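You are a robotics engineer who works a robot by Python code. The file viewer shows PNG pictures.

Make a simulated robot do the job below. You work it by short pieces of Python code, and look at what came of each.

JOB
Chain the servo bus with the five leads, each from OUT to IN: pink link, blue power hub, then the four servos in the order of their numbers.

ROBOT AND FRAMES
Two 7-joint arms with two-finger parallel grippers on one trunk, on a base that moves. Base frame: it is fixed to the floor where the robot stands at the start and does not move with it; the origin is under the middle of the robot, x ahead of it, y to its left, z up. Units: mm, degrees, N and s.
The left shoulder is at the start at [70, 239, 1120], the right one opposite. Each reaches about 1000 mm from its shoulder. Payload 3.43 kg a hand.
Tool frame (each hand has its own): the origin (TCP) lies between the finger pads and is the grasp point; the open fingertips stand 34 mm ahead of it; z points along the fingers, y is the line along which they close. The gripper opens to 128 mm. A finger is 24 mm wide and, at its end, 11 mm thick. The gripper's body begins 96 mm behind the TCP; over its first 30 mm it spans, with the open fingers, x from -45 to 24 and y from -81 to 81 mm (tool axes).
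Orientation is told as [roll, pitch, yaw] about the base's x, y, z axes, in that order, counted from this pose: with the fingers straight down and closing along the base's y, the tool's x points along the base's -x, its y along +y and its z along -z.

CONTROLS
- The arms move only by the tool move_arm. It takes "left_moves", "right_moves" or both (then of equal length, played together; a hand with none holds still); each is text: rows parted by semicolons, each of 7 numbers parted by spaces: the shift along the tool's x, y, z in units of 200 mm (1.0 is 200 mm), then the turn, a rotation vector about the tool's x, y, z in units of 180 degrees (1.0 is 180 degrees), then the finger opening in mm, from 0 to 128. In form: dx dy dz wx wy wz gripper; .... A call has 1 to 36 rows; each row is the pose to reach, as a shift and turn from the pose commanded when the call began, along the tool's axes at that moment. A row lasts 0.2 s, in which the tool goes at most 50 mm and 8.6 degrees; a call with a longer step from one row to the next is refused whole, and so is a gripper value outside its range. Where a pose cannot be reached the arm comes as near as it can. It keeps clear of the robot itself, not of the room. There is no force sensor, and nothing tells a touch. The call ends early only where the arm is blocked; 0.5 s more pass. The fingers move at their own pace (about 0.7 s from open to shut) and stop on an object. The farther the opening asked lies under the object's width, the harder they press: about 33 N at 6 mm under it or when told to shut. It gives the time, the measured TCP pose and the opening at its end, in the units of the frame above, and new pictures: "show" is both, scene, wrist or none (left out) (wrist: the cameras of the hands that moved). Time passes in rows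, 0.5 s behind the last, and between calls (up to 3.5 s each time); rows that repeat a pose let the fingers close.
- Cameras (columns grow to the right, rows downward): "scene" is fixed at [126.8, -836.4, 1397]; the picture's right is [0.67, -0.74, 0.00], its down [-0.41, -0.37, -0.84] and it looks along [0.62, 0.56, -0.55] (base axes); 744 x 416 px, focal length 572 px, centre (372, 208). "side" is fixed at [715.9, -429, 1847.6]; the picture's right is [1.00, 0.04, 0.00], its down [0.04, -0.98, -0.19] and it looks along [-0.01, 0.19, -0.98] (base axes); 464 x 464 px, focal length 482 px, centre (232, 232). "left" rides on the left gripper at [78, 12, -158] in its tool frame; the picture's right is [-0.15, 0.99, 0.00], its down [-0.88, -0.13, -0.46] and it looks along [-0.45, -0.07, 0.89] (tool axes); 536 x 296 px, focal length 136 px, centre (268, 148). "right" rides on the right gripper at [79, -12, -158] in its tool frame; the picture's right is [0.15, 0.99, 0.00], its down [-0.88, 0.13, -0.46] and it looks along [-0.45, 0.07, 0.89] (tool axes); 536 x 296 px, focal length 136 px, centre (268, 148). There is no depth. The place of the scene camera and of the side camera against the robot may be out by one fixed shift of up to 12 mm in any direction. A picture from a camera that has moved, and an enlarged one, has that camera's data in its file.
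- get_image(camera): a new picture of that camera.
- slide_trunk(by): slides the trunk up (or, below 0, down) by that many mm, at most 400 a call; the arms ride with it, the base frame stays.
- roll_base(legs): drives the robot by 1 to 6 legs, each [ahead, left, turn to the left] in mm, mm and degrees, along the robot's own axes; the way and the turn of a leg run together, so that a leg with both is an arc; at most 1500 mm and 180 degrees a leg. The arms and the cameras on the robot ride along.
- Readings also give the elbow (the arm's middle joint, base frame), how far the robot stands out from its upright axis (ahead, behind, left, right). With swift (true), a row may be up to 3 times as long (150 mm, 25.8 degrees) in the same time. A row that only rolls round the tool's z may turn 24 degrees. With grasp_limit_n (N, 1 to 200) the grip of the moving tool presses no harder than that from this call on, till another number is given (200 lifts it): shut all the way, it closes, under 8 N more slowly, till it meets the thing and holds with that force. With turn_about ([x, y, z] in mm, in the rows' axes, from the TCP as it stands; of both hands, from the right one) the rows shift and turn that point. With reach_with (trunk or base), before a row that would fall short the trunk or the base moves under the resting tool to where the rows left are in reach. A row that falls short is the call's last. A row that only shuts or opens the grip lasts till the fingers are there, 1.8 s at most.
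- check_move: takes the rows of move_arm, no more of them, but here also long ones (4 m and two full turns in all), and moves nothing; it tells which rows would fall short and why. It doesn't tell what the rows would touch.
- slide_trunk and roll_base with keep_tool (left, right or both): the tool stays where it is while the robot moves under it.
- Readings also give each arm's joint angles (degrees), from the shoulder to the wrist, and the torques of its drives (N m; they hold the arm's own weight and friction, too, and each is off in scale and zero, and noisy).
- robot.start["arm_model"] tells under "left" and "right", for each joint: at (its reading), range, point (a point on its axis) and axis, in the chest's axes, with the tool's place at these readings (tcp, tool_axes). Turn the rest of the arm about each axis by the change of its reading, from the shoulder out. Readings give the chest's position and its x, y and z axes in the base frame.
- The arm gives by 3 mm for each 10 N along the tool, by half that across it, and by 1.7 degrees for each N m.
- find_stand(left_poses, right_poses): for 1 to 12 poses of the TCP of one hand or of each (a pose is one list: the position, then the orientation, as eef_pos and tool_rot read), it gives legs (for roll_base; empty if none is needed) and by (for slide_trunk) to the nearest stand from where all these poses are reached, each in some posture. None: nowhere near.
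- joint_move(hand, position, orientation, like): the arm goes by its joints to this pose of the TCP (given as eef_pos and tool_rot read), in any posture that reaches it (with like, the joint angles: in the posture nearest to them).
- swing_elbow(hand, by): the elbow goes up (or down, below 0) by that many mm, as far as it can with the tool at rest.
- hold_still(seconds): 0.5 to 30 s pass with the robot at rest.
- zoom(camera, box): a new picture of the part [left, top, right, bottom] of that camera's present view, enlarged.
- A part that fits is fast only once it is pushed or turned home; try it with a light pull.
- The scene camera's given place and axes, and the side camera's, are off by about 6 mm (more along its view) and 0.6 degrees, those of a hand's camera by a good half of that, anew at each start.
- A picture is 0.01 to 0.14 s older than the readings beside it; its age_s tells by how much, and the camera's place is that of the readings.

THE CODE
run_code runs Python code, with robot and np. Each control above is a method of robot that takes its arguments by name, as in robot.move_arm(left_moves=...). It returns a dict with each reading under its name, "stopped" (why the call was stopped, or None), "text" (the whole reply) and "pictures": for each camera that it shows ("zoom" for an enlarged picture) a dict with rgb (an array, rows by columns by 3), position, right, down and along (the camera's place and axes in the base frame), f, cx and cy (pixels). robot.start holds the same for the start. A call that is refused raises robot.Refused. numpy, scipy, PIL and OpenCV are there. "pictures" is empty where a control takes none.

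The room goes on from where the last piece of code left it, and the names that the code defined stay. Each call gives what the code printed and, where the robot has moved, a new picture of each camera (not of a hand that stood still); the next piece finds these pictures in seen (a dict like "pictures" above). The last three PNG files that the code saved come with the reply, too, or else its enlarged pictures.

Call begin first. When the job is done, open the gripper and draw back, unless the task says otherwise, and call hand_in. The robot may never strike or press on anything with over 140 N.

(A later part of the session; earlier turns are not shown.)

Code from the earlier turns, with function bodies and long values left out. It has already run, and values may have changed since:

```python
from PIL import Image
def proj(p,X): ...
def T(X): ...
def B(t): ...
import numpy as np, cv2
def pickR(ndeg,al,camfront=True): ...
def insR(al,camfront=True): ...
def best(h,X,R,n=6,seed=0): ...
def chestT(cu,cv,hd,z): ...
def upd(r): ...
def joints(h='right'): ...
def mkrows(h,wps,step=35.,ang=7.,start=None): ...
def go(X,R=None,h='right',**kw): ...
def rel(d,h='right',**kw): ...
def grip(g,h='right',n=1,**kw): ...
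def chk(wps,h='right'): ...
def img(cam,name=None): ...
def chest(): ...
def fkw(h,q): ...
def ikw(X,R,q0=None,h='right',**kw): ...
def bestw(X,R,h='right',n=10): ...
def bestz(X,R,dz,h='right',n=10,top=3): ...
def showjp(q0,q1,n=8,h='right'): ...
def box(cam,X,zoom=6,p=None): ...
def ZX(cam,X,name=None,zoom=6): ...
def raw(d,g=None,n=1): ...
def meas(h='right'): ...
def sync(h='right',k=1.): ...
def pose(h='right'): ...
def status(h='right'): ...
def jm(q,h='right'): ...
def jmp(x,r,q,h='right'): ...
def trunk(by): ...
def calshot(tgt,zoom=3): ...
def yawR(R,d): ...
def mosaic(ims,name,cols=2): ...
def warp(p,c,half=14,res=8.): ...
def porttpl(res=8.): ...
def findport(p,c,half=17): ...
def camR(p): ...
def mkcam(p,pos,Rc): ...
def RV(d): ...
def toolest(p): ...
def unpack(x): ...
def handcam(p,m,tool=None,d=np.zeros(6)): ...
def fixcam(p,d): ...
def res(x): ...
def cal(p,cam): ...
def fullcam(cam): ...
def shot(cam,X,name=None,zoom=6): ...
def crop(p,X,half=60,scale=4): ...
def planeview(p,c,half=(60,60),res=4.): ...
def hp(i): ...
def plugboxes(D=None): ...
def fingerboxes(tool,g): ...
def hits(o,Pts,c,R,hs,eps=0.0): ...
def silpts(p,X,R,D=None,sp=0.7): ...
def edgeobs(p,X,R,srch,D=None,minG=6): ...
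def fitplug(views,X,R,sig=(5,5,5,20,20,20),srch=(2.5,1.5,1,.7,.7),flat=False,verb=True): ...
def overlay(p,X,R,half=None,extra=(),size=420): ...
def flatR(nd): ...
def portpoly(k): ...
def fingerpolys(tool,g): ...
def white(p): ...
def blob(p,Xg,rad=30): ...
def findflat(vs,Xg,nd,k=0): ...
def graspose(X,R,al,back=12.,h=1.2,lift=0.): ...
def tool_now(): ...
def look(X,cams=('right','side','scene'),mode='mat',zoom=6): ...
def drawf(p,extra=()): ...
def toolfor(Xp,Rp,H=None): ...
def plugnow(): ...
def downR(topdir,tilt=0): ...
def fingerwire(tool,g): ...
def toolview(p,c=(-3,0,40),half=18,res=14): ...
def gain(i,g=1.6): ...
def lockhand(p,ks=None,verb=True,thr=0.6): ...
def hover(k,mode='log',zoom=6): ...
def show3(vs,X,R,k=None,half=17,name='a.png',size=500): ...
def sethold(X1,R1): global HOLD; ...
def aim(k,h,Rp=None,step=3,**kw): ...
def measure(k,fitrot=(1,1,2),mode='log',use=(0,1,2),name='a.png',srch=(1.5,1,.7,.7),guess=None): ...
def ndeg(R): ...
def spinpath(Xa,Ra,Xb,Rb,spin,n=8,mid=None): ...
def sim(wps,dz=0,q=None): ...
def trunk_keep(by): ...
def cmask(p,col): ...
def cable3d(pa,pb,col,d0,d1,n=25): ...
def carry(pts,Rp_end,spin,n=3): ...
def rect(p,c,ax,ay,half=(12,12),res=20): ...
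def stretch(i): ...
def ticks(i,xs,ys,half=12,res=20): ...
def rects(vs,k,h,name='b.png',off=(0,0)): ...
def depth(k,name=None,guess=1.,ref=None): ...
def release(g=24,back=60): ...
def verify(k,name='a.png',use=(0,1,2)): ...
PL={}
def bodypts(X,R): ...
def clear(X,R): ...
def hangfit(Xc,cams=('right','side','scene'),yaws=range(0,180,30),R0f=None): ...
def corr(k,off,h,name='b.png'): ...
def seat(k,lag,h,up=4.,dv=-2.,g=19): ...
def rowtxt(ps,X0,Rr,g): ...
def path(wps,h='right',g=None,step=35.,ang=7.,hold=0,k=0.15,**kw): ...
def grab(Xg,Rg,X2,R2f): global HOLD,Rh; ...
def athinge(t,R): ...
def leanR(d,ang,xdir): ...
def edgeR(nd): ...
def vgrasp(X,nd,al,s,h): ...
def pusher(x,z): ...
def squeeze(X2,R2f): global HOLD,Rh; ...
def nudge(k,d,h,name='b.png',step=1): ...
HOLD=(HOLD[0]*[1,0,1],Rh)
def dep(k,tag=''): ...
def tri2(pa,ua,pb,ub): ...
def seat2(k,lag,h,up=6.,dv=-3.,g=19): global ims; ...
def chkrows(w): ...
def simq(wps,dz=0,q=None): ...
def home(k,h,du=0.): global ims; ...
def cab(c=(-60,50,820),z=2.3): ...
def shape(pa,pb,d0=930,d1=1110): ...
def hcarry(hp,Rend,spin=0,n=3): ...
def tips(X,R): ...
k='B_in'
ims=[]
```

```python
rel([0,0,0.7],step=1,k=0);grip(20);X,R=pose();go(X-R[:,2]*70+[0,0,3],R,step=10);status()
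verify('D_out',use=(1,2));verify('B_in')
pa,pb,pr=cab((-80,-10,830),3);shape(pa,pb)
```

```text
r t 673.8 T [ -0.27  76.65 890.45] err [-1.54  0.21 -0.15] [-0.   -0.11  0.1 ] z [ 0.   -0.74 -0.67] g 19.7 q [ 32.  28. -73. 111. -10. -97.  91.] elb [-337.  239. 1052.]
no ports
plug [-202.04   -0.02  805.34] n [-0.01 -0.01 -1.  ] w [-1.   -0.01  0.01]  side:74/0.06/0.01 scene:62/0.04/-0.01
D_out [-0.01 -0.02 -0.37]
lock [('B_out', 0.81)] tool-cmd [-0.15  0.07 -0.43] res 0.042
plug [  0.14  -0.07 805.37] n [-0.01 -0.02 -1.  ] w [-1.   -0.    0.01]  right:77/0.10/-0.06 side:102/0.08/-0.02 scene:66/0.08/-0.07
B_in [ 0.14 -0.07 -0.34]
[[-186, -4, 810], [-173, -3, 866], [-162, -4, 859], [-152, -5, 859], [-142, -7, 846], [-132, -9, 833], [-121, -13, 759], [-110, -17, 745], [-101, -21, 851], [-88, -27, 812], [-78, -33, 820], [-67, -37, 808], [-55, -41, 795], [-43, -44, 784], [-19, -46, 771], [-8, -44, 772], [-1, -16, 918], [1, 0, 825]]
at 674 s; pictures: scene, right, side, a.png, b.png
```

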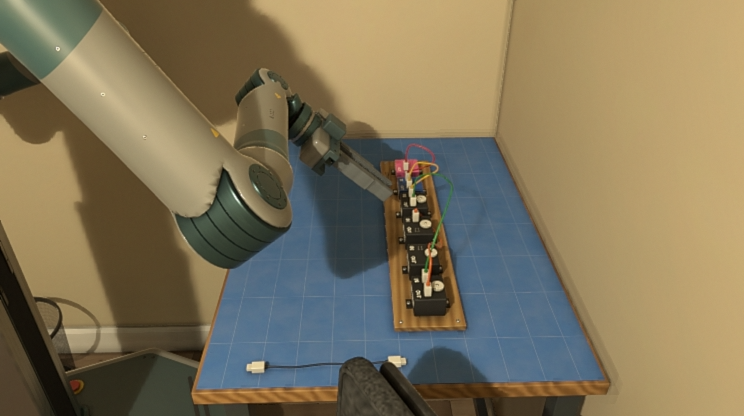

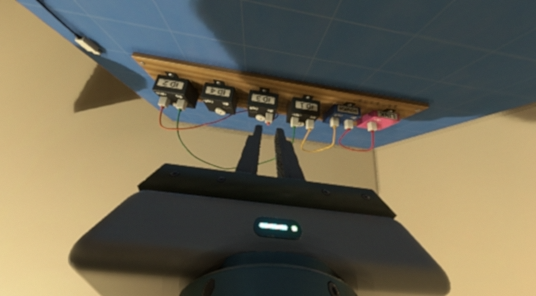

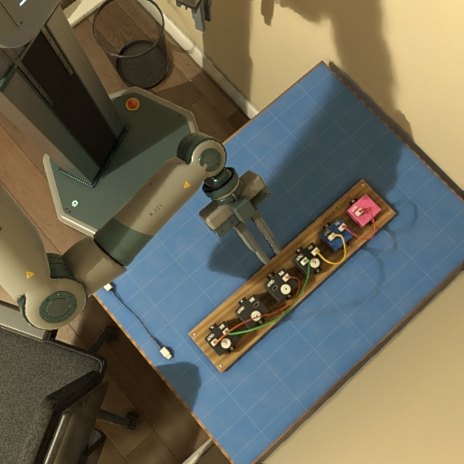

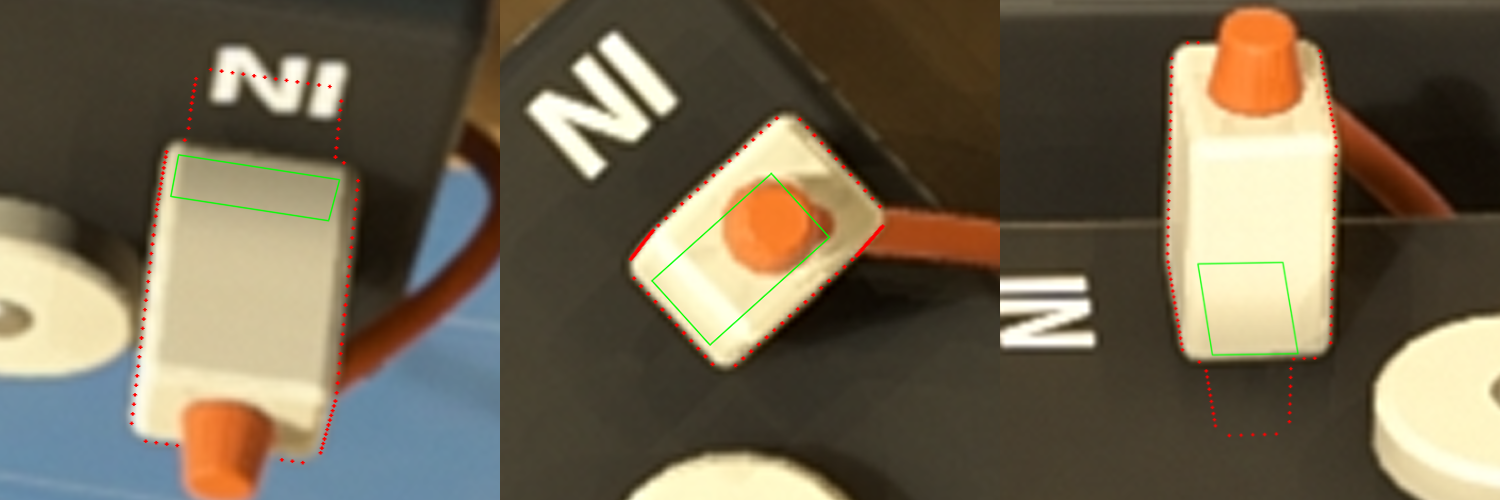

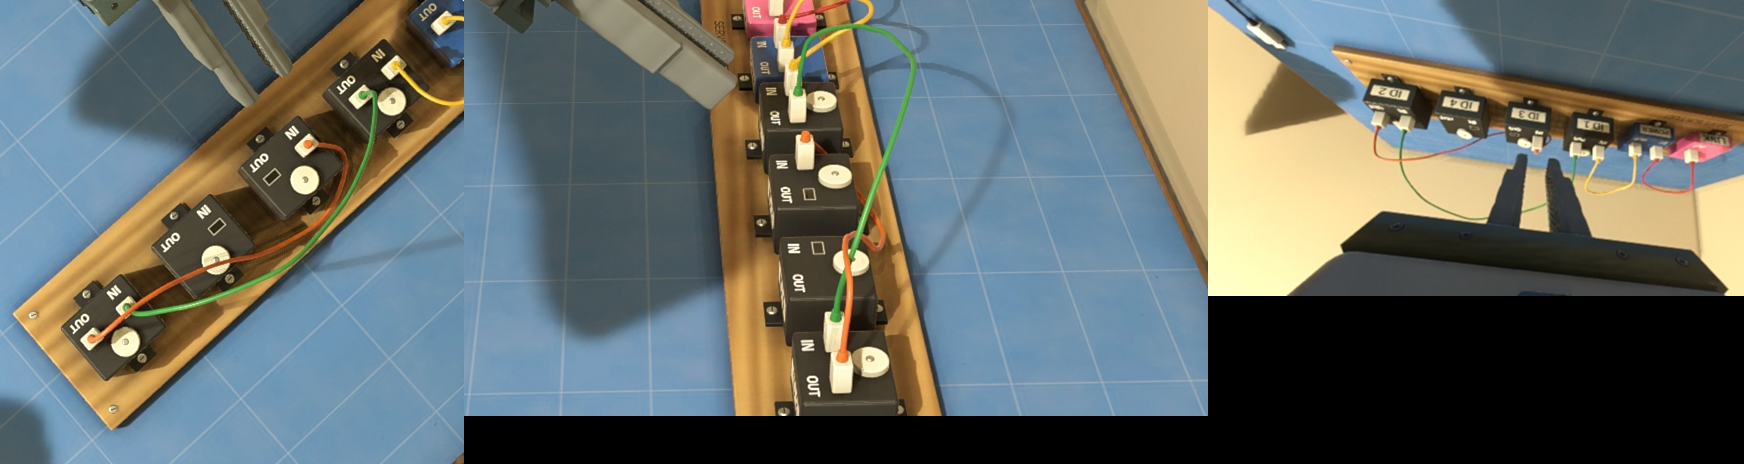

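```python
X,R=pose();go(B([20,110,900]),R,step=15);status()
out={}
for n,(u,v,hd) in {'k+':(-303.7,258.2,92),'k-':(-298.5,46.6,-88)}.items():
    v2=look(B([u,v,765]),cams=('side','scene'));out[n]=v2
    PL[n]=findflat(v2,[u,v],hd)
ims=[]
for n in out:
    Xq,Rq=PL[n]
    for p in out[n]:
        c=crop(p,Xq-Rq[:,0]*24,half=110,scale=2);im=c['rgb'].copy()
        ln=proj(c,np.array([Xq-Rq[:,0]*s for s in (18,60)]));cv2.polylines(im,[(ln*8-4).astype(np.int32)],False,(0,255,0),1,cv2.LINE_AA,3);ims.append(im)
mosaic(ims,'a.png',4)
```

```text
r t 675.0 T [ 19.75 110.02 900.  ] err [-1.41  0.11  0.  ] [-0.   -0.04  0.02] z [ 0.   -0.74 -0.67] g 19.7 q [  31.   24.  -75.  114.  -12. -102.   91.] elb [-318.  247. 1042.]
plug [-303.71  258.24  764.66] n [-0.03  1.    0.  ] w [-1.   -0.03 -0.  ]  side:109/0.13/-0.11 scene:99/0.12/0.12
plug [-298.51   46.53  764.45] n [ 0.03 -1.    0.01] w [1.   0.03 0.  ]  side:111/0.10/-0.01 scene:79/0.11/0.06
at 675 s; pictures: scene, right, side, a.png
```

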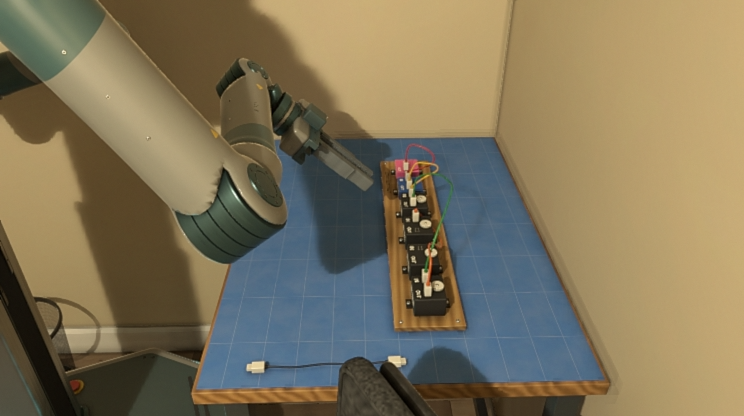

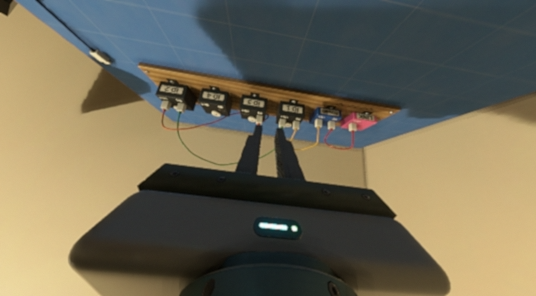

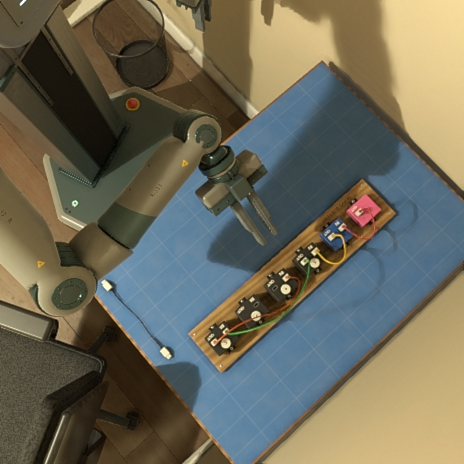

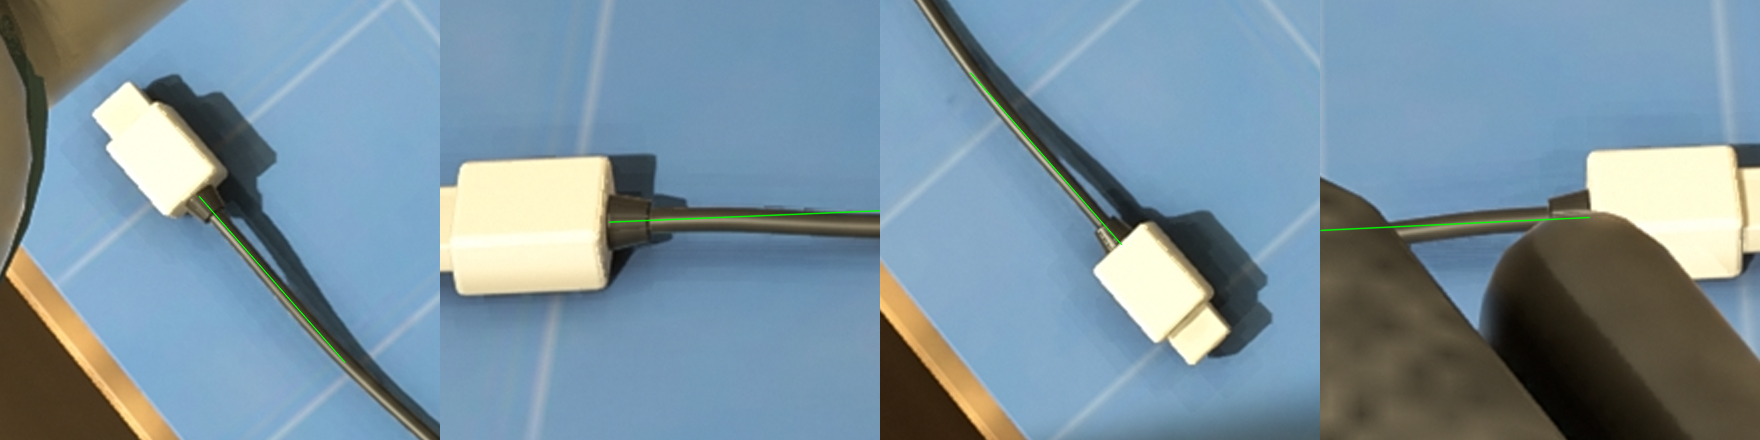

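```python
Xk,Rk=PL['k-'];print(chest()[0])
Xt,Rt=vgrasp(Xk,ndeg(Rk)+180,0,9,1.5)
X,R=pose();Xa=B([-60,150,900])
w=[(Xa,R)]+spinpath(Xa,R,Xt+[0,0,70],Rt,0,6)+[(Xt,Rt)]
q=sim(w)
for X_,R_ in w: print(clear(X_,R_))
z=T(Xt)[2]
wd=[(B([-285,62,z+8]),pickR(105,0)),(B([-250,80,z+10]),pickR(135,0)),(B([-190,82,z+10]),pickR(165,0)),(B([-100,80,z+10]),pickR(180,0)),(B([50,88,z+10]),pickR(180,0))]
q=sim(wd,0,q)
print('second plug pickups')
for hd in (165,178):
  for al in (42,50):
    Xq,Rq=graspose(B([-160,100,764.7]),flatR(hd),al,13,1);print(hd,al,clear(Xq,Rq));o=simq([(Xq+[0,0,30],Rq),(Xq,Rq)],60,np.array([38,31,-85,80,41,-107,-6.]));print([(a.round(),round(c)) for a,b_,c in o])
```

```text
[ 321.3  113.4 1382. ]
[-60. 150. 900.] [  23.   33.  -73.  124.  -17. -103.   91.] e0 mg12 elb [-395.  283. 1042.] wr [ -60.  325. 1058.]
[-100.  134.  894.] [ 22.  39. -66. 126.  -5. -98.  89.] e0 mg17 elb [-438.  281. 1063.] wr [-100.  286. 1075.]
[-140.  119.  888.] [ 22.  45. -60. 126.   9. -92.  86.] e0 mg18 elb [-476.  276. 1091.] wr [-140.  244. 1089.]
[-179.  103.  883.] [ 22.  51. -57. 123.  22. -86.  82.] e0 mg21 elb [-509.  269. 1124.] wr [-179.  199. 1098.]
[-219.   87.  877.] [ 24.  57. -55. 119.  36. -81.  76.] e0 mg25 elb [-534.  264. 1157.] wr [-219.  152. 1104.]
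[-259.   71.  871.] [ 26.  60. -54. 112.  49. -77.  67.] e0 mg32 elb [-549.  259. 1183.] wr [-259.  104. 1105.]
[-299.   56.  865.] [ 29.  62. -54. 103.  61. -76.  56.] e0 mg39 elb [-555.  253. 1199.] wr [-299.   56. 1101.]
[-299.   56.  795.] [ 26.  58. -57.  94.  57. -70.  53.] e0 mg45 elb [-535.  257. 1166.] wr [-299.   56. 1031.]
vmin 189 umax 26 zmin 923 zmin_over_row None
vmin 159 umax -14 zmin 941 zmin_over_row None
vmin 128 umax -53 zmin 957 zmin_over_row None
vmin 98 umax -93 zmin 960 zmin_over_row None
vmin 67 umax -133 zmin 962 zmin_over_row None
vmin 37 umax -172 zmin 962 zmin_over_row 973.0
vmin 1 umax -212 zmin 961 zmin_over_row 961.0
vmin 1 umax -212 zmin 891 zmin_over_row 891.0
[-285.   62.  803.] [ 28.  58. -59.  96.  57. -70.  43.] e0 mg45 elb [-533.  251. 1170.] wr [-285.   62. 1039.]
[-250.   80.  805.] [ 32.  56. -65. 100.  56. -71.  19.] e0 mg44 elb [-520.  239. 1168.] wr [-250.   80. 1041.]
[-190.   82.  805.] [ 38.  51. -70.  99.  55. -73.  -5.] e0 mg42 elb [-479.  214. 1156.] wr [-190.   82. 1041.]
[-100.   80.  805.] [ 43.  40. -74.  95.  54. -77. -15.] e0 mg38 elb [-407.  187. 1136.] wr [-100.   80. 1041.]
[ 50.  88. 805.] [ 47.  22. -76.  82.  52. -81. -10.] e0 mg34 elb [-269.  173. 1113.] wr [  50.   88. 1041.]
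second plug pickups
165 42 vmin -23 umax 86 zmin 833 zmin_over_row 849.0
[(array([  45.,   19.,  -80.,   61.,   49., -108.,   -7.]), 7), (array([  44.,   16.,  -81.,   54.,   49., -103.,   -9.]), 12)]
165 50 vmin -28 umax 112 zmin 817 zmin_over_row 817.0
[(array([  46.,   12.,  -82.,   48.,   48., -110.,  -11.]), 5), (array([  45.,    8.,  -83.,   38.,   47., -104.,  -14.]), 11)]
178 42 vmin 9 umax 95 zmin 833 zmin_over_row 849.0
[(array([  45.,   20.,  -84.,   69.,   45., -107.,  -11.]), 8), (array([  44.,   18.,  -86.,   62.,   44., -103.,  -13.]), 12)]
178 50 vmin 8 umax 121 zmin 817 zmin_over_row 835.0
[(array([  45.,   14.,  -87.,   59.,   44., -111.,  -13.]), 4), (array([  44.,   11.,  -88.,   51.,   43., -106.,  -15.]), 9)]
at 675 s; pictures: none, as the robot has not moved
```

```python
trunk_keep(45)
path(w[:-1],step=30,ang=7,g=26);status()
go(Xt+[0,0,18],Rt,step=12);status()
vs=look(Xk);X1,R1=fitplug(vs[1:],Xk,Rk,flat=True);show3(vs,X1,R1,half=30)
X2,R2=fitplug(vs[:1],X1,R1,flat=True,srch=(4,2.5,1.5,1,.7));print(R1.T@(X2-X1))
```

```text
r t 680.0 T [-298.65   55.54  865.05] err [ 0.66  0.07 -0.85] [-0.25 -0.26  0.02] z [ 0. -0. -1.] g 26.0 q [ 33.  62. -65.  98.  60. -68.  57.] elb [-548.  240. 1241.]
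r t 681.5 T [-298.96   55.78  813.34] err [-1.06  1.46  0.76] [0.08 0.09 0.02] z [-0.  0. -1.] g 26.0 q [ 31.  58. -66.  91.  58. -64.  55.] elb [-531.  245. 1216.]
plug [-298.52   46.38  764.7 ] n [ 0.02 -1.   -0.  ] w [1.   0.02 0.  ]  scene:19/0.03/-0.02
plug [-298.27   46.64  764.74] n [ 0.03 -1.   -0.  ] w [ 1.    0.03 -0.01]  right:108/0.07/-0.06
[-0.25  0.26  0.05]
at 682 s; pictures: scene, right, left, side, a.png
```

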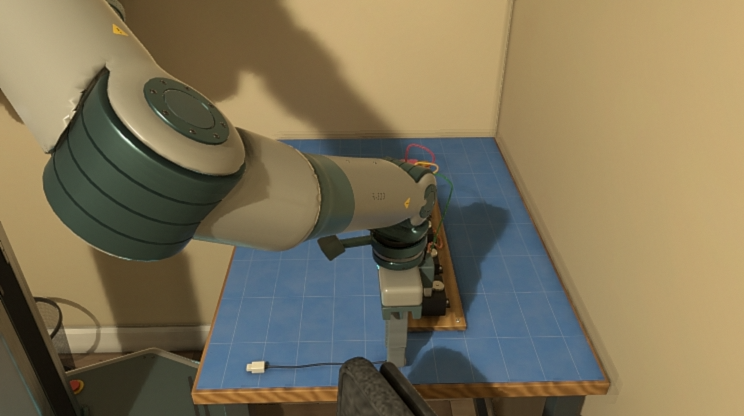

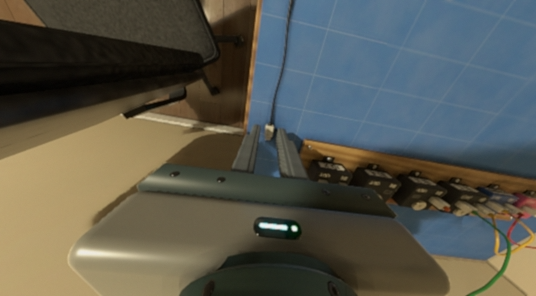

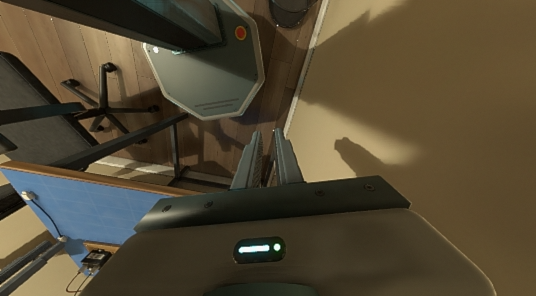

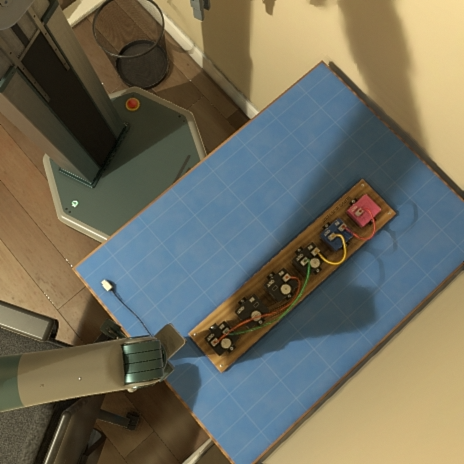

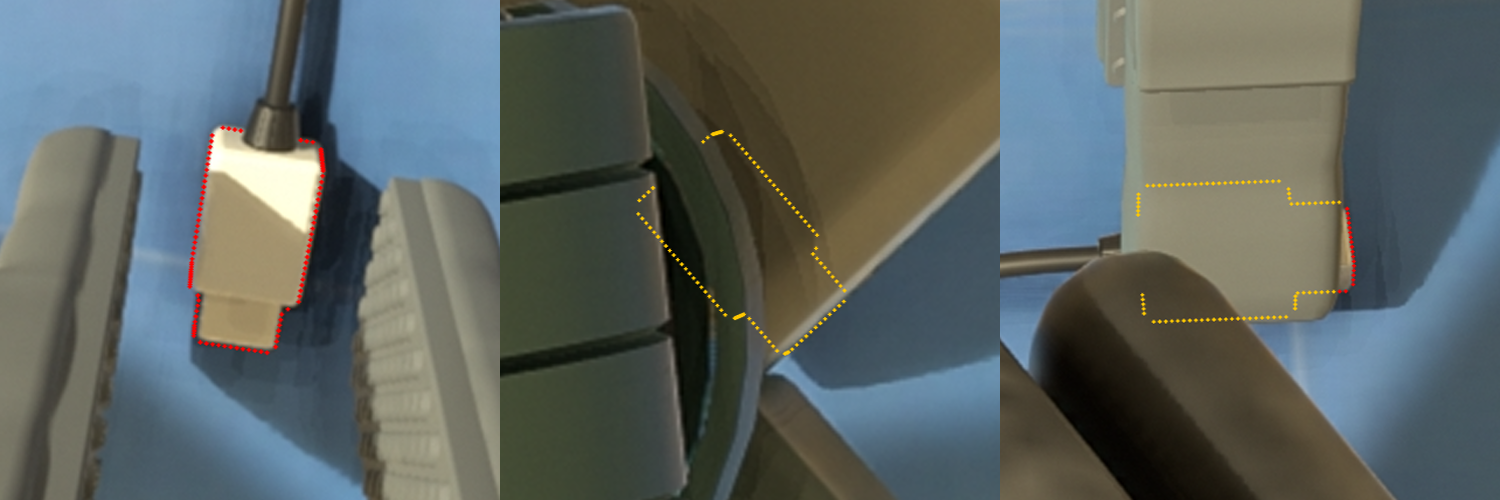

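```python
Xt,Rt=vgrasp(X2,ndeg(R2)+180,0,5,2.0)
go(Xt,Rt,step=4,k=0);grip(20);grip(16);squeeze(X2,R2)
z=T(Xt)[2]
rel([0,0,10],step=4,k=0)
wd=[(B([-285,55,z+12]),pickR(115,0)),(B([-268,72,z+14]),pickR(150,0)),(B([-235,80,z+14]),pickR(180,0))]
path(wd,step=10,ang=5);status()
Xp,Rp=plugnow();vs=look(Xp-Rp[:,0]*15,zoom=4);show3(vs,Xp,Rp,half=45)
```

```text
r t 687.0 T [-298.4    51.64  795.7 ] err [-0.57  0.75 -0.9 ] [-0.1  -0.2  -0.23] z [-0. -0. -1.] g 11.8 q [ 30.  56. -66.  88.  58. -62.  54.] elb [-521.  242. 1206.]
r t 692.3 T [-234.83   79.78  809.72] err [ 0.97 -1.24  0.08] [ 0.26  0.08 -0.02] z [-0.  0. -1.] g 11.8 q [ 41.  54. -82.  95.  57. -62. -21.] elb [-496.  207. 1223.]
at 692 s; pictures: scene, right, side, a.png
```

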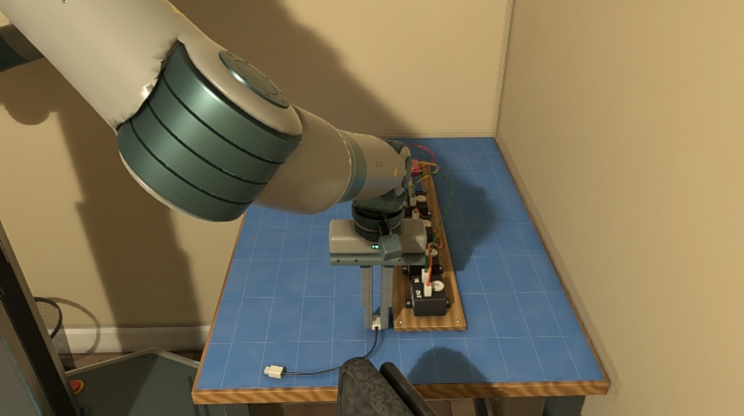

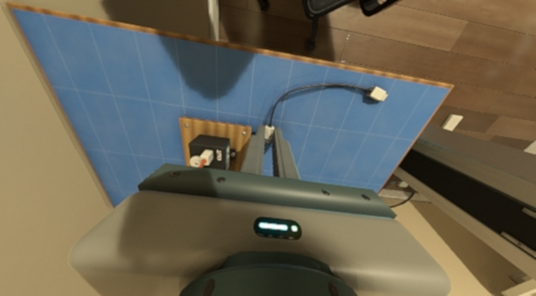

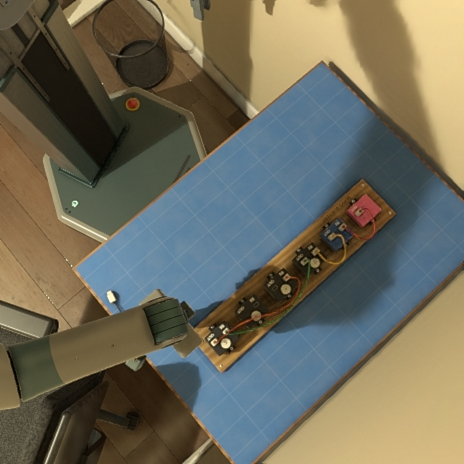

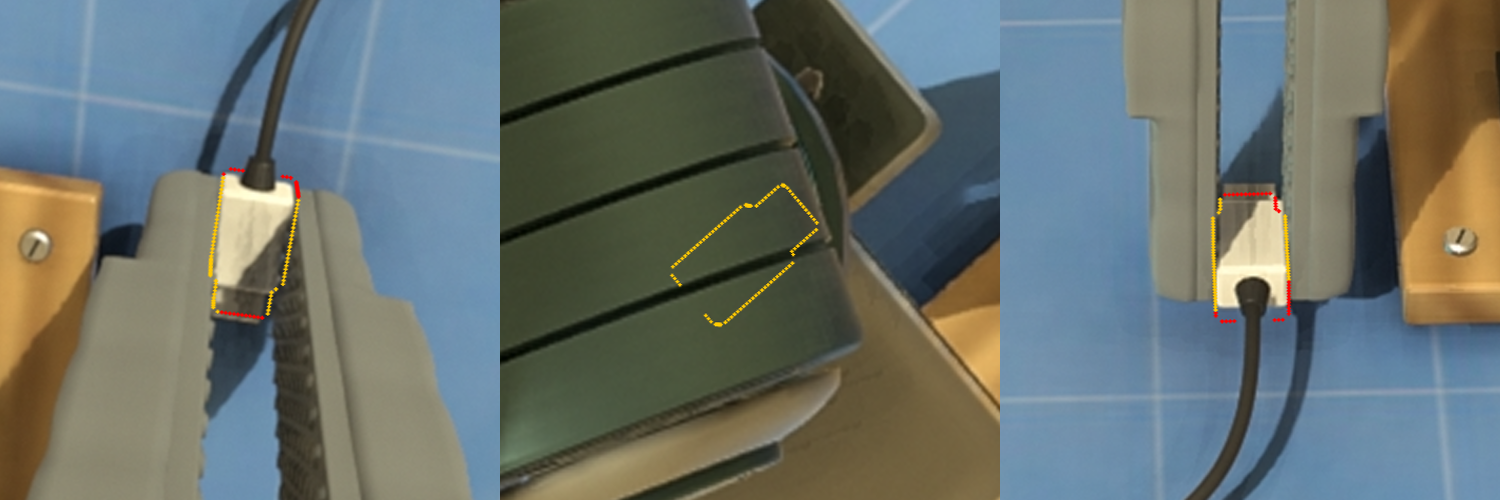

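```python
wd=[(B([-190,79,z+14]),pickR(180,0)),(B([-50,78,z+14]),pickR(180,0)),(B([50,80,z+14]),pickR(180,0)),(B([101,88,z+12]),pickR(180,0))]
path(wd,step=12,ang=5);status()
rel([0,0,-11.3],step=3,k=0);status()
grip(16);grip(24);rel([0,0,25],step=6);rel([-20,40,70],step=20);status()
pa,pb,pr=cab((0,90,765),2.6)
```

```text
r t 699.7 T [101.    87.93 807.87] err [-0.02 -0.42  0.93] [-0.08  0.09 -0.11] z [-0. -0. -1.] g 11.8 q [ 50.  14. -83.  68.  54. -74. -11.] elb [-205.  176. 1160.]
r t 701.0 T [101.    87.93 796.57] err [-0.47  0.55 -0.77] [-0.08  0.09 -0.11] z [-0. -0. -1.] g 11.8 q [ 49.  13. -83.  66.  54. -72. -12.] elb [-203.  180. 1152.]
r t 705.3 T [ 80.6  128.02 892.13] err [-1.33  0.37  1.47] [-0.07  0.06 -0.08] z [-0. -0. -1.] g 24.0 q [ 53.  21. -82.  91.  55. -85.   1.] elb [-254.  152. 1182.]
at 705 s; pictures: scene, right, side, b.png
```

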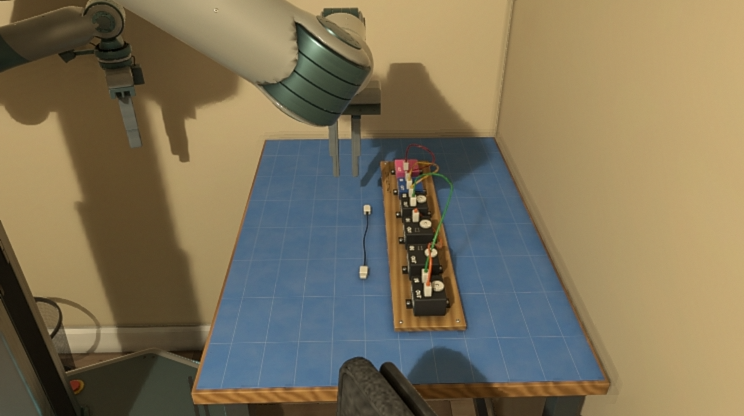

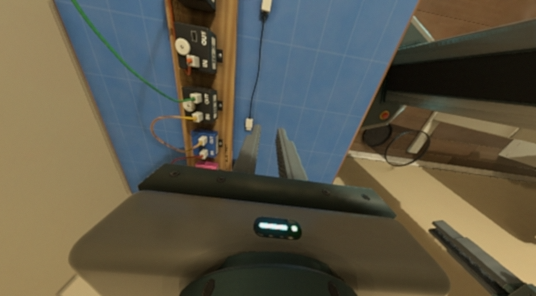

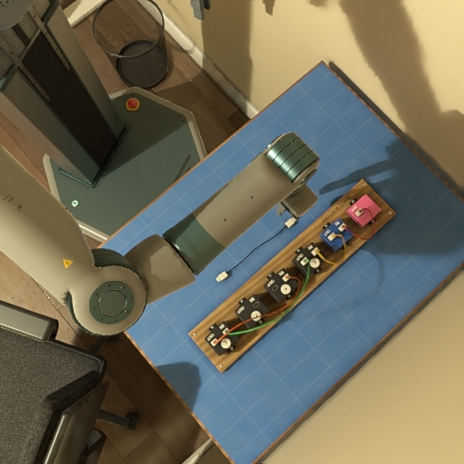

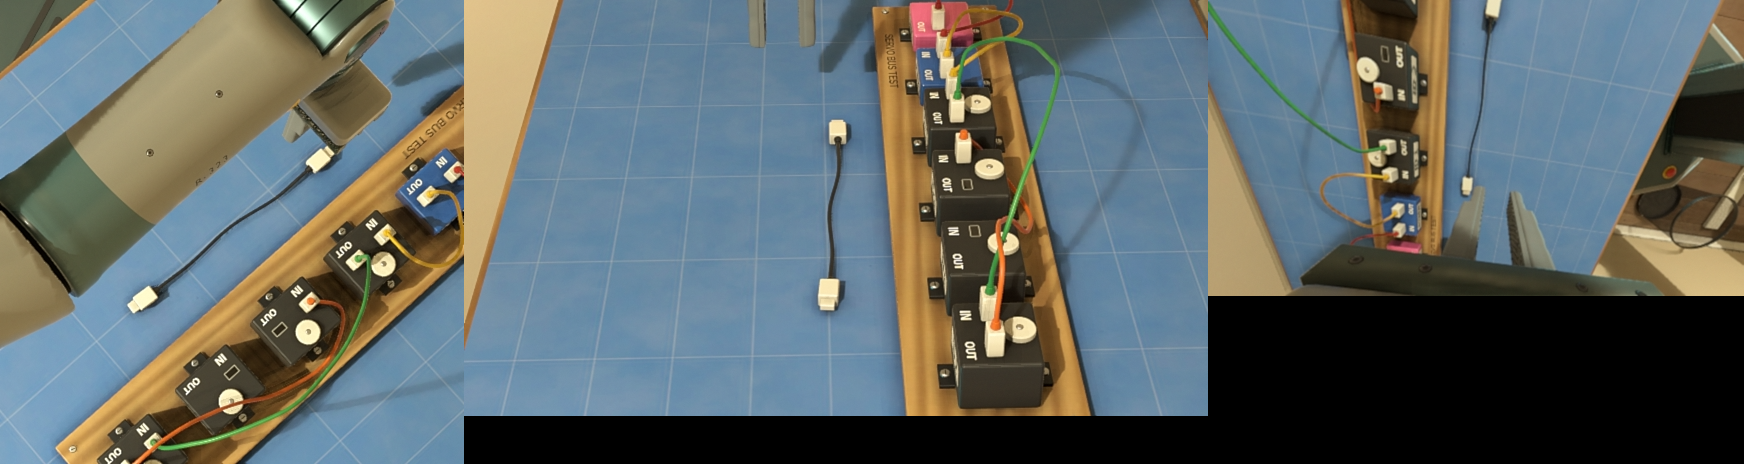

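```python
v2=look(B([105,88,765]),cams=('side','scene'));PL['k-']=findflat(v2,[106,88],0)
v2=look(B([-100,98,765]),cams=('side','scene'));PL['k+']=findflat(v2,[-105,98],178)
Xg,Rg=PL['k+'];print(ndeg(Rg));show3(v2,Xg,Rg,half=25)
X,R=pose();print(chest()[0])
for al in (42,47,52):
    Xt,Rt=graspose(Xg,Rg,al,14,1);print(al,T(Xt),clear(Xt,Rt))
    b=T(Xt+np.array([[x,y,z] for x,y,z in [(-48,0,-96),(-48,0,-135),(-24,86,-96),(-24,86,-165),(24,86,-96),(24,86,-165)]])@Rt.T);print(b.round().tolist())
    w=spinpath(X,R,Xt+[0,0,50],Rt,0,5)+[(Xt,Rt)]
    for dz in (0,25):
        o=simq(w,dz);print(dz,[round(c) for a,b_,c in o],o[-1][0].round())
```

```text
plug [106.81  86.8  764.53] n [ 1.    0.   -0.01] w [-0.    1.    0.01]  side:83/0.15/-0.07 scene:94/0.10/-0.07
plug [-104.66   97.44  764.69] n [-1.    0.09  0.01] w [-0.09 -1.    0.01]  side:113/0.13/-0.05 scene:97/0.04/-0.02
174.81779091485856
[ 322.5  112.  1428.4]
42 [-76.62  95.19 793.71] vmin -1 umax 153 zmin 832 zmin_over_row 849.0
[[23.0, 87.0, 832.0], [50.0, 84.0, 861.0], [13.0, 174.0, 847.0], [60.0, 170.0, 898.0], [-22.0, 177.0, 880.0], [25.0, 174.0, 931.0]]
0 [26, 21, 17, 13, 10, 16] [ 52.  10. -99.  53.  58. -99.  -8.]
25 [28, 23, 19, 15, 12, 18] [ 49.   7. -97.  46.  56. -97. -11.]
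47 [-73.8   94.92 792.34] vmin -2 umax 169 zmin 821 zmin_over_row 840.0
[[29.0, 86.0, 822.0], [58.0, 84.0, 848.0], [21.0, 173.0, 839.0], [71.0, 169.0, 885.0], [-12.0, 176.0, 874.0], [39.0, 172.0, 921.0]]
0 [25, 20, 15, 11, 8, 14] [  51.    5. -100.   44.   58. -101.  -11.]
25 [27, 22, 17, 13, 10, 17] [ 48.   1. -98.  34.  55. -98. -15.]
52 [-71.11  94.66 790.74] vmin -3 umax 184 zmin 811 zmin_over_row 831.0
[[34.0, 85.0, 811.0], [65.0, 83.0, 835.0], [27.0, 172.0, 829.0], [82.0, 168.0, 871.0], [-2.0, 175.0, 867.0], [53.0, 171.0, 909.0]]
0 [24, 19, 14, 9, 6, 13] [  50.   -1. -101.   32.   57. -102.  -16.]
25 [27, 21, 16, 11, 8, 10] [ 47.  -9. -98.  12.  52. -95. -25.]
at 705 s; pictures: a.png
```

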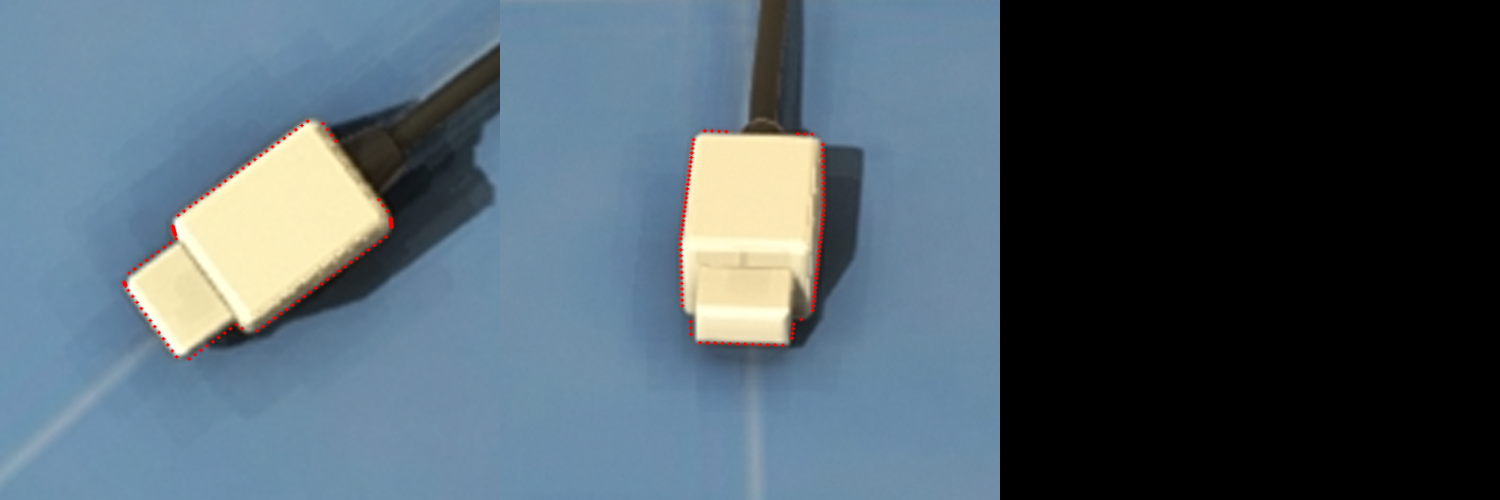

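```python
al=44;hd=178
Rg2=flatR(hd);Xg2=Xg-Rg[:,0]*11+Rg2[:,0]*11
Xt,Rt=graspose(Xg2,Rg2,al,15,1);print(clear(Xt,Rt))
X,R=pose();Xa=B([-30,130,880])
w=[(Xa,R)]+spinpath(Xa,R,Xt+B([0,15,45])-B([0,0,0]),Rt,0,5)
for X_,R_ in w: print(clear(X_,R_))
path(w,step=25,ang=6,g=24);status()
go(Xt+[0,0,10],Rt,step=8);status()
vs=look(Xg);X1,R1=fitplug(vs[1:],Xg,Rg,flat=True);show3(vs,X1,R1,half=30)
X2,R2=fitplug(vs[:1],X1,R1,flat=True,srch=(4,2.5,1.5,1,.7));print(R1.T@(X2-X1))
```

```text
vmin 5 umax 159 zmin 829 zmin_over_row 846.0
vmin 44 umax 25 zmin 976 zmin_over_row 976.0
vmin 39 umax 58 zmin 959 zmin_over_row 963.0
vmin 34 umax 89 zmin 940 zmin_over_row 947.0
vmin 30 umax 117 zmin 920 zmin_over_row 930.0
vmin 25 umax 140 zmin 897 zmin_over_row 911.0
vmin 20 umax 159 zmin 874 zmin_over_row 891.0
r t 708.9 T [-74.68 110.51 838.45] err [ 0.31 -1.56  0.45] [ 0.19  0.08 -0.03] z [-0.69  0.02 -0.72] g 24.0 q [  55.   14.  -99.   67.   60. -107.   -3.] elb [-199.  159. 1176.]
r t 710.4 T [-74.97  95.73 803.18] err [-1.37 -0.34 -1.08] [ 0.25  0.08 -0.  ] z [-0.69  0.02 -0.72] g 24.0 q [  53.   11.  -99.   56.   58. -102.   -8.] elb [-182.  176. 1166.]
plug [-104.65   97.45  764.71] n [-1.    0.09  0.01] w [-0.09 -1.    0.01]  side:113/0.05/-0.05 scene:97/0.03/-0.02
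plug [-105.24   97.59  764.75] n [-1.    0.09 -0.  ] w [-0.09 -1.    0.01]  right:108/0.09/-0.05
[ 0.6  -0.09  0.04]
at 710 s; pictures: scene, right, side, a.png
```

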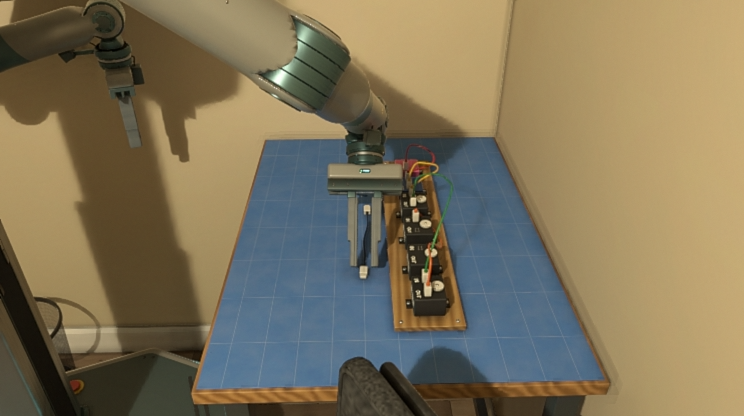

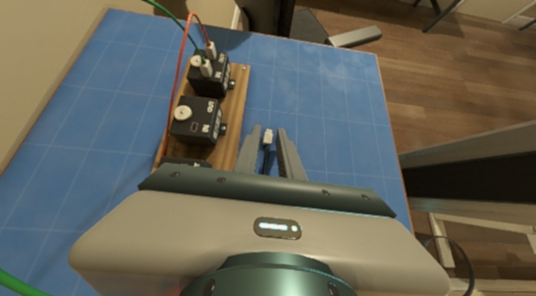

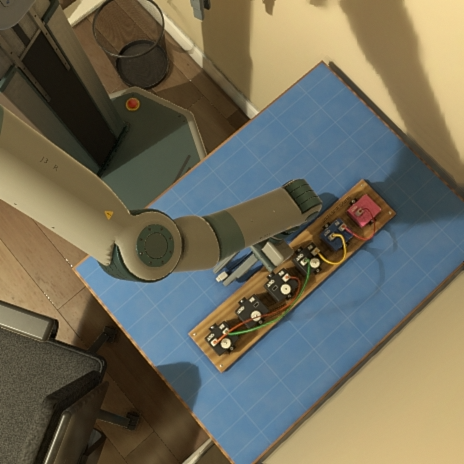

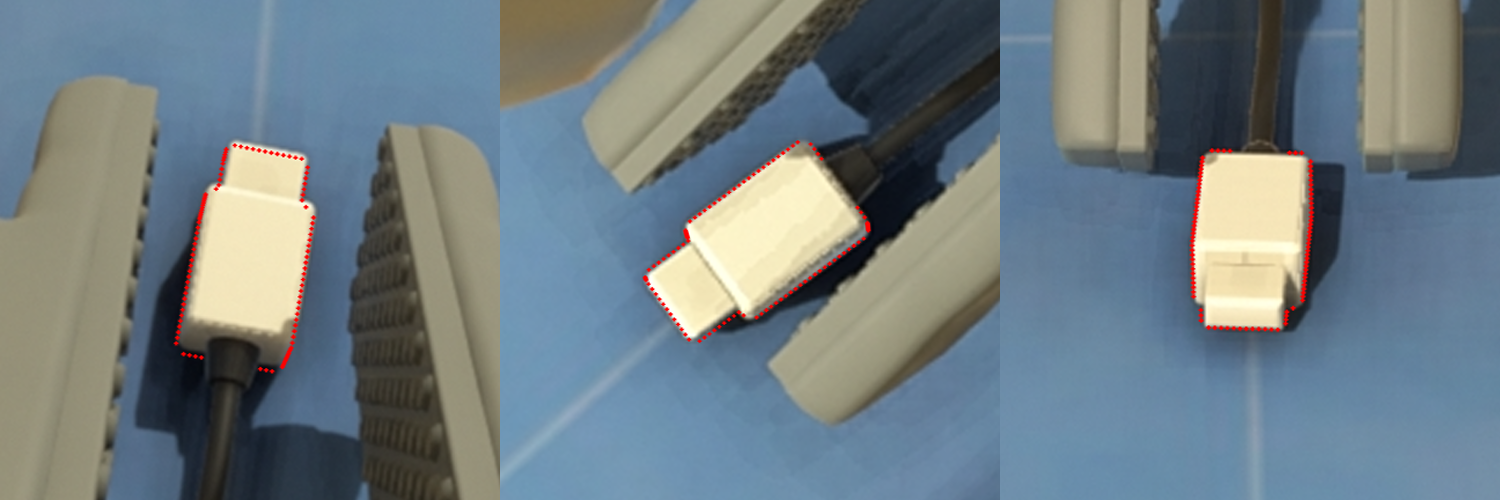

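```python
hd=177;Rg2=flatR(hd);Xg2=X2-R1[:,0]*11+Rg2[:,0]*11
Xt,Rt=graspose(Xg2,Rg2,al,14.3,1)
go(Xt,Rt,step=3,k=0);grip(20);grip(16);status()
vs=look(X1);X3,R3=fitplug(vs[1:],X1,R1,flat=True)
X4,R4=fitplug(vs[:1],X2,R1,flat=True,srch=(4,2.5,1.5,1,.7));print(R1.T@(X4-X3),Rg2.T@(X4-Xg2))
squeeze(Xg2+Rg2[:,0]*(Rg2[:,0]@(X4-Xg2)),Rg2);print(HOLD[0])
rel([0,0,8],step=4,k=0);status()
Xp,Rp=plugnow();vs=look(Xp-Rp[:,0]*5);show3(vs,Xp,Rp,half=28)
print(T(Xp-21*Rp[:,0]))
```

```text
r t 712.5 T [-76.02  95.67 793.45] err [-0.27  0.36 -0.05] [-0.06  0.2   0.14] z [-0.69  0.04 -0.72] g 15.9 q [  52.   10.  -99.   54.   58. -101.   -9.] elb [-173.  180. 1158.]
plug [-104.69   97.49  764.75] n [-1.    0.09  0.01] w [-0.09 -1.    0.01]  side:76/0.14/-0.04 scene:96/0.04/-0.02
plug [-105.62   97.75  764.71] n [-1.    0.08  0.  ] w [-0.08 -1.   -0.  ]  right:101/0.04/-0.01
[ 0.95 -0.18 -0.05] [ 0.38 -0.53  0.05]
r t 714.0 T [-76.02  95.67 793.45] err [-0.34  0.43 -0.25] [-0.01 -0.1   0.17] z [-0.69  0.04 -0.72] g 12.1 q [  52.   10.  -99.   54.   58. -100.   -8.] elb [-178.  179. 1158.]
[ 1.34  0.   41.32]
r t 714.9 T [-76.02  95.67 801.45] err [-3.01 -0.35 -1.55] [-0.01 -0.2  -0.03] z [-0.69  0.04 -0.72] g 12.1 q [  52.   11.  -99.   56.   58. -102.   -8.] elb [-180.  175. 1162.]
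[-84.67  96.13 772.66]
at 715 s; pictures: scene, right, side, a.png
```

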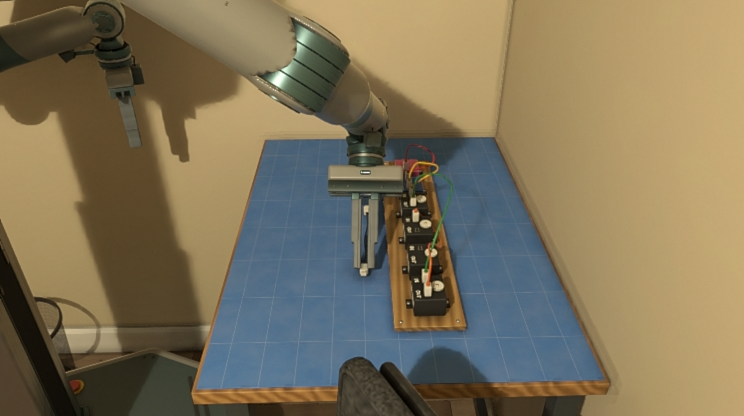

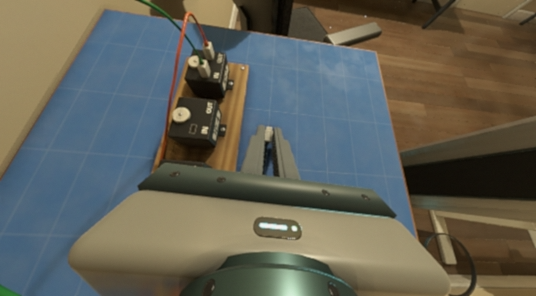

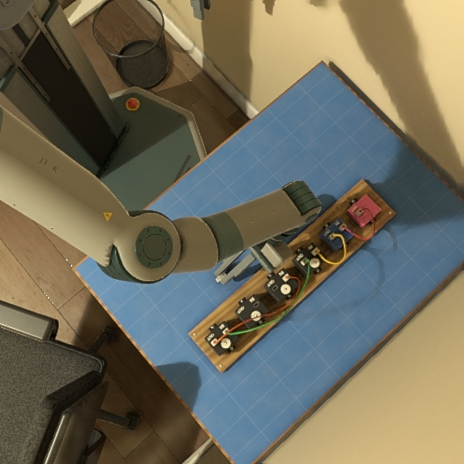

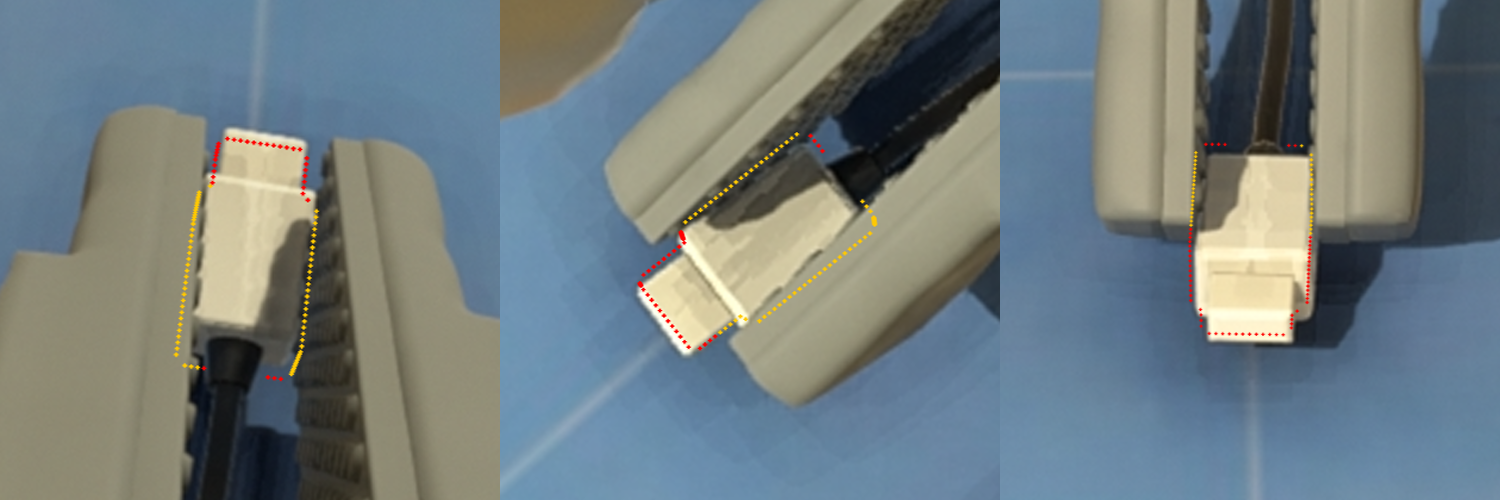

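```python
w=hcarry([(-84,96,782),(-84,96,789)],downR(177,46))
for X_,R_ in w[2::3]: print(clear(X_,R_),tips(X_,R_))
path(w,step=10,ang=6)
w=hcarry([(-84,96,788),(-84,96,788)],downR(60,46),+1,n=6)
sim(w[3::4])
path(w,step=10,ang=6);status()
Xp,Rp=plugnow();vs=look(Xp-Rp[:,0]*15,zoom=5);show3(vs,Xp,Rp,half=45)
```

```text
vmin 6 umax 69 zmin 883 zmin_over_row 892.0 [[-89, 78, 776], [-87, 114, 776], [-112, 79, 785], [-110, 115, 785], [-110, 97, 772]]
vmin 10 umax -43 zmin 912 zmin_over_row 912.0 [[-87, 78, 782], [-85, 114, 782], [-111, 79, 782], [-109, 115, 782], [-104, 97, 770]]
[-94. 105. 815.] [ 42.  39. -79.  94.  52. -73.  31.] e0 mg42 elb [-399.  191. 1170.] wr [ -94.  105. 1051.]
[-86. 110. 815.] [ 37.  37. -71.  94.  48. -77.  67.] e0 mg38 elb [-395.  210. 1146.] wr [ -86.  110. 1051.]
[-77. 108. 815.] [ 32.  34. -62.  93.  44. -82. 102.] e0 mg33 elb [-384.  231. 1121.] wr [ -77.  108. 1051.]
r t 724.0 T [-77.02 108.11 814.56] err [ 0.53  1.07 -0.96] [-0.02  0.31  0.06] z [-0. -0. -1.] g 12.1 q [ 32.  34. -63.  94.  44. -82. 103.] elb [-383.  228. 1119.]
at 724 s; pictures: scene, right, side, a.png
```

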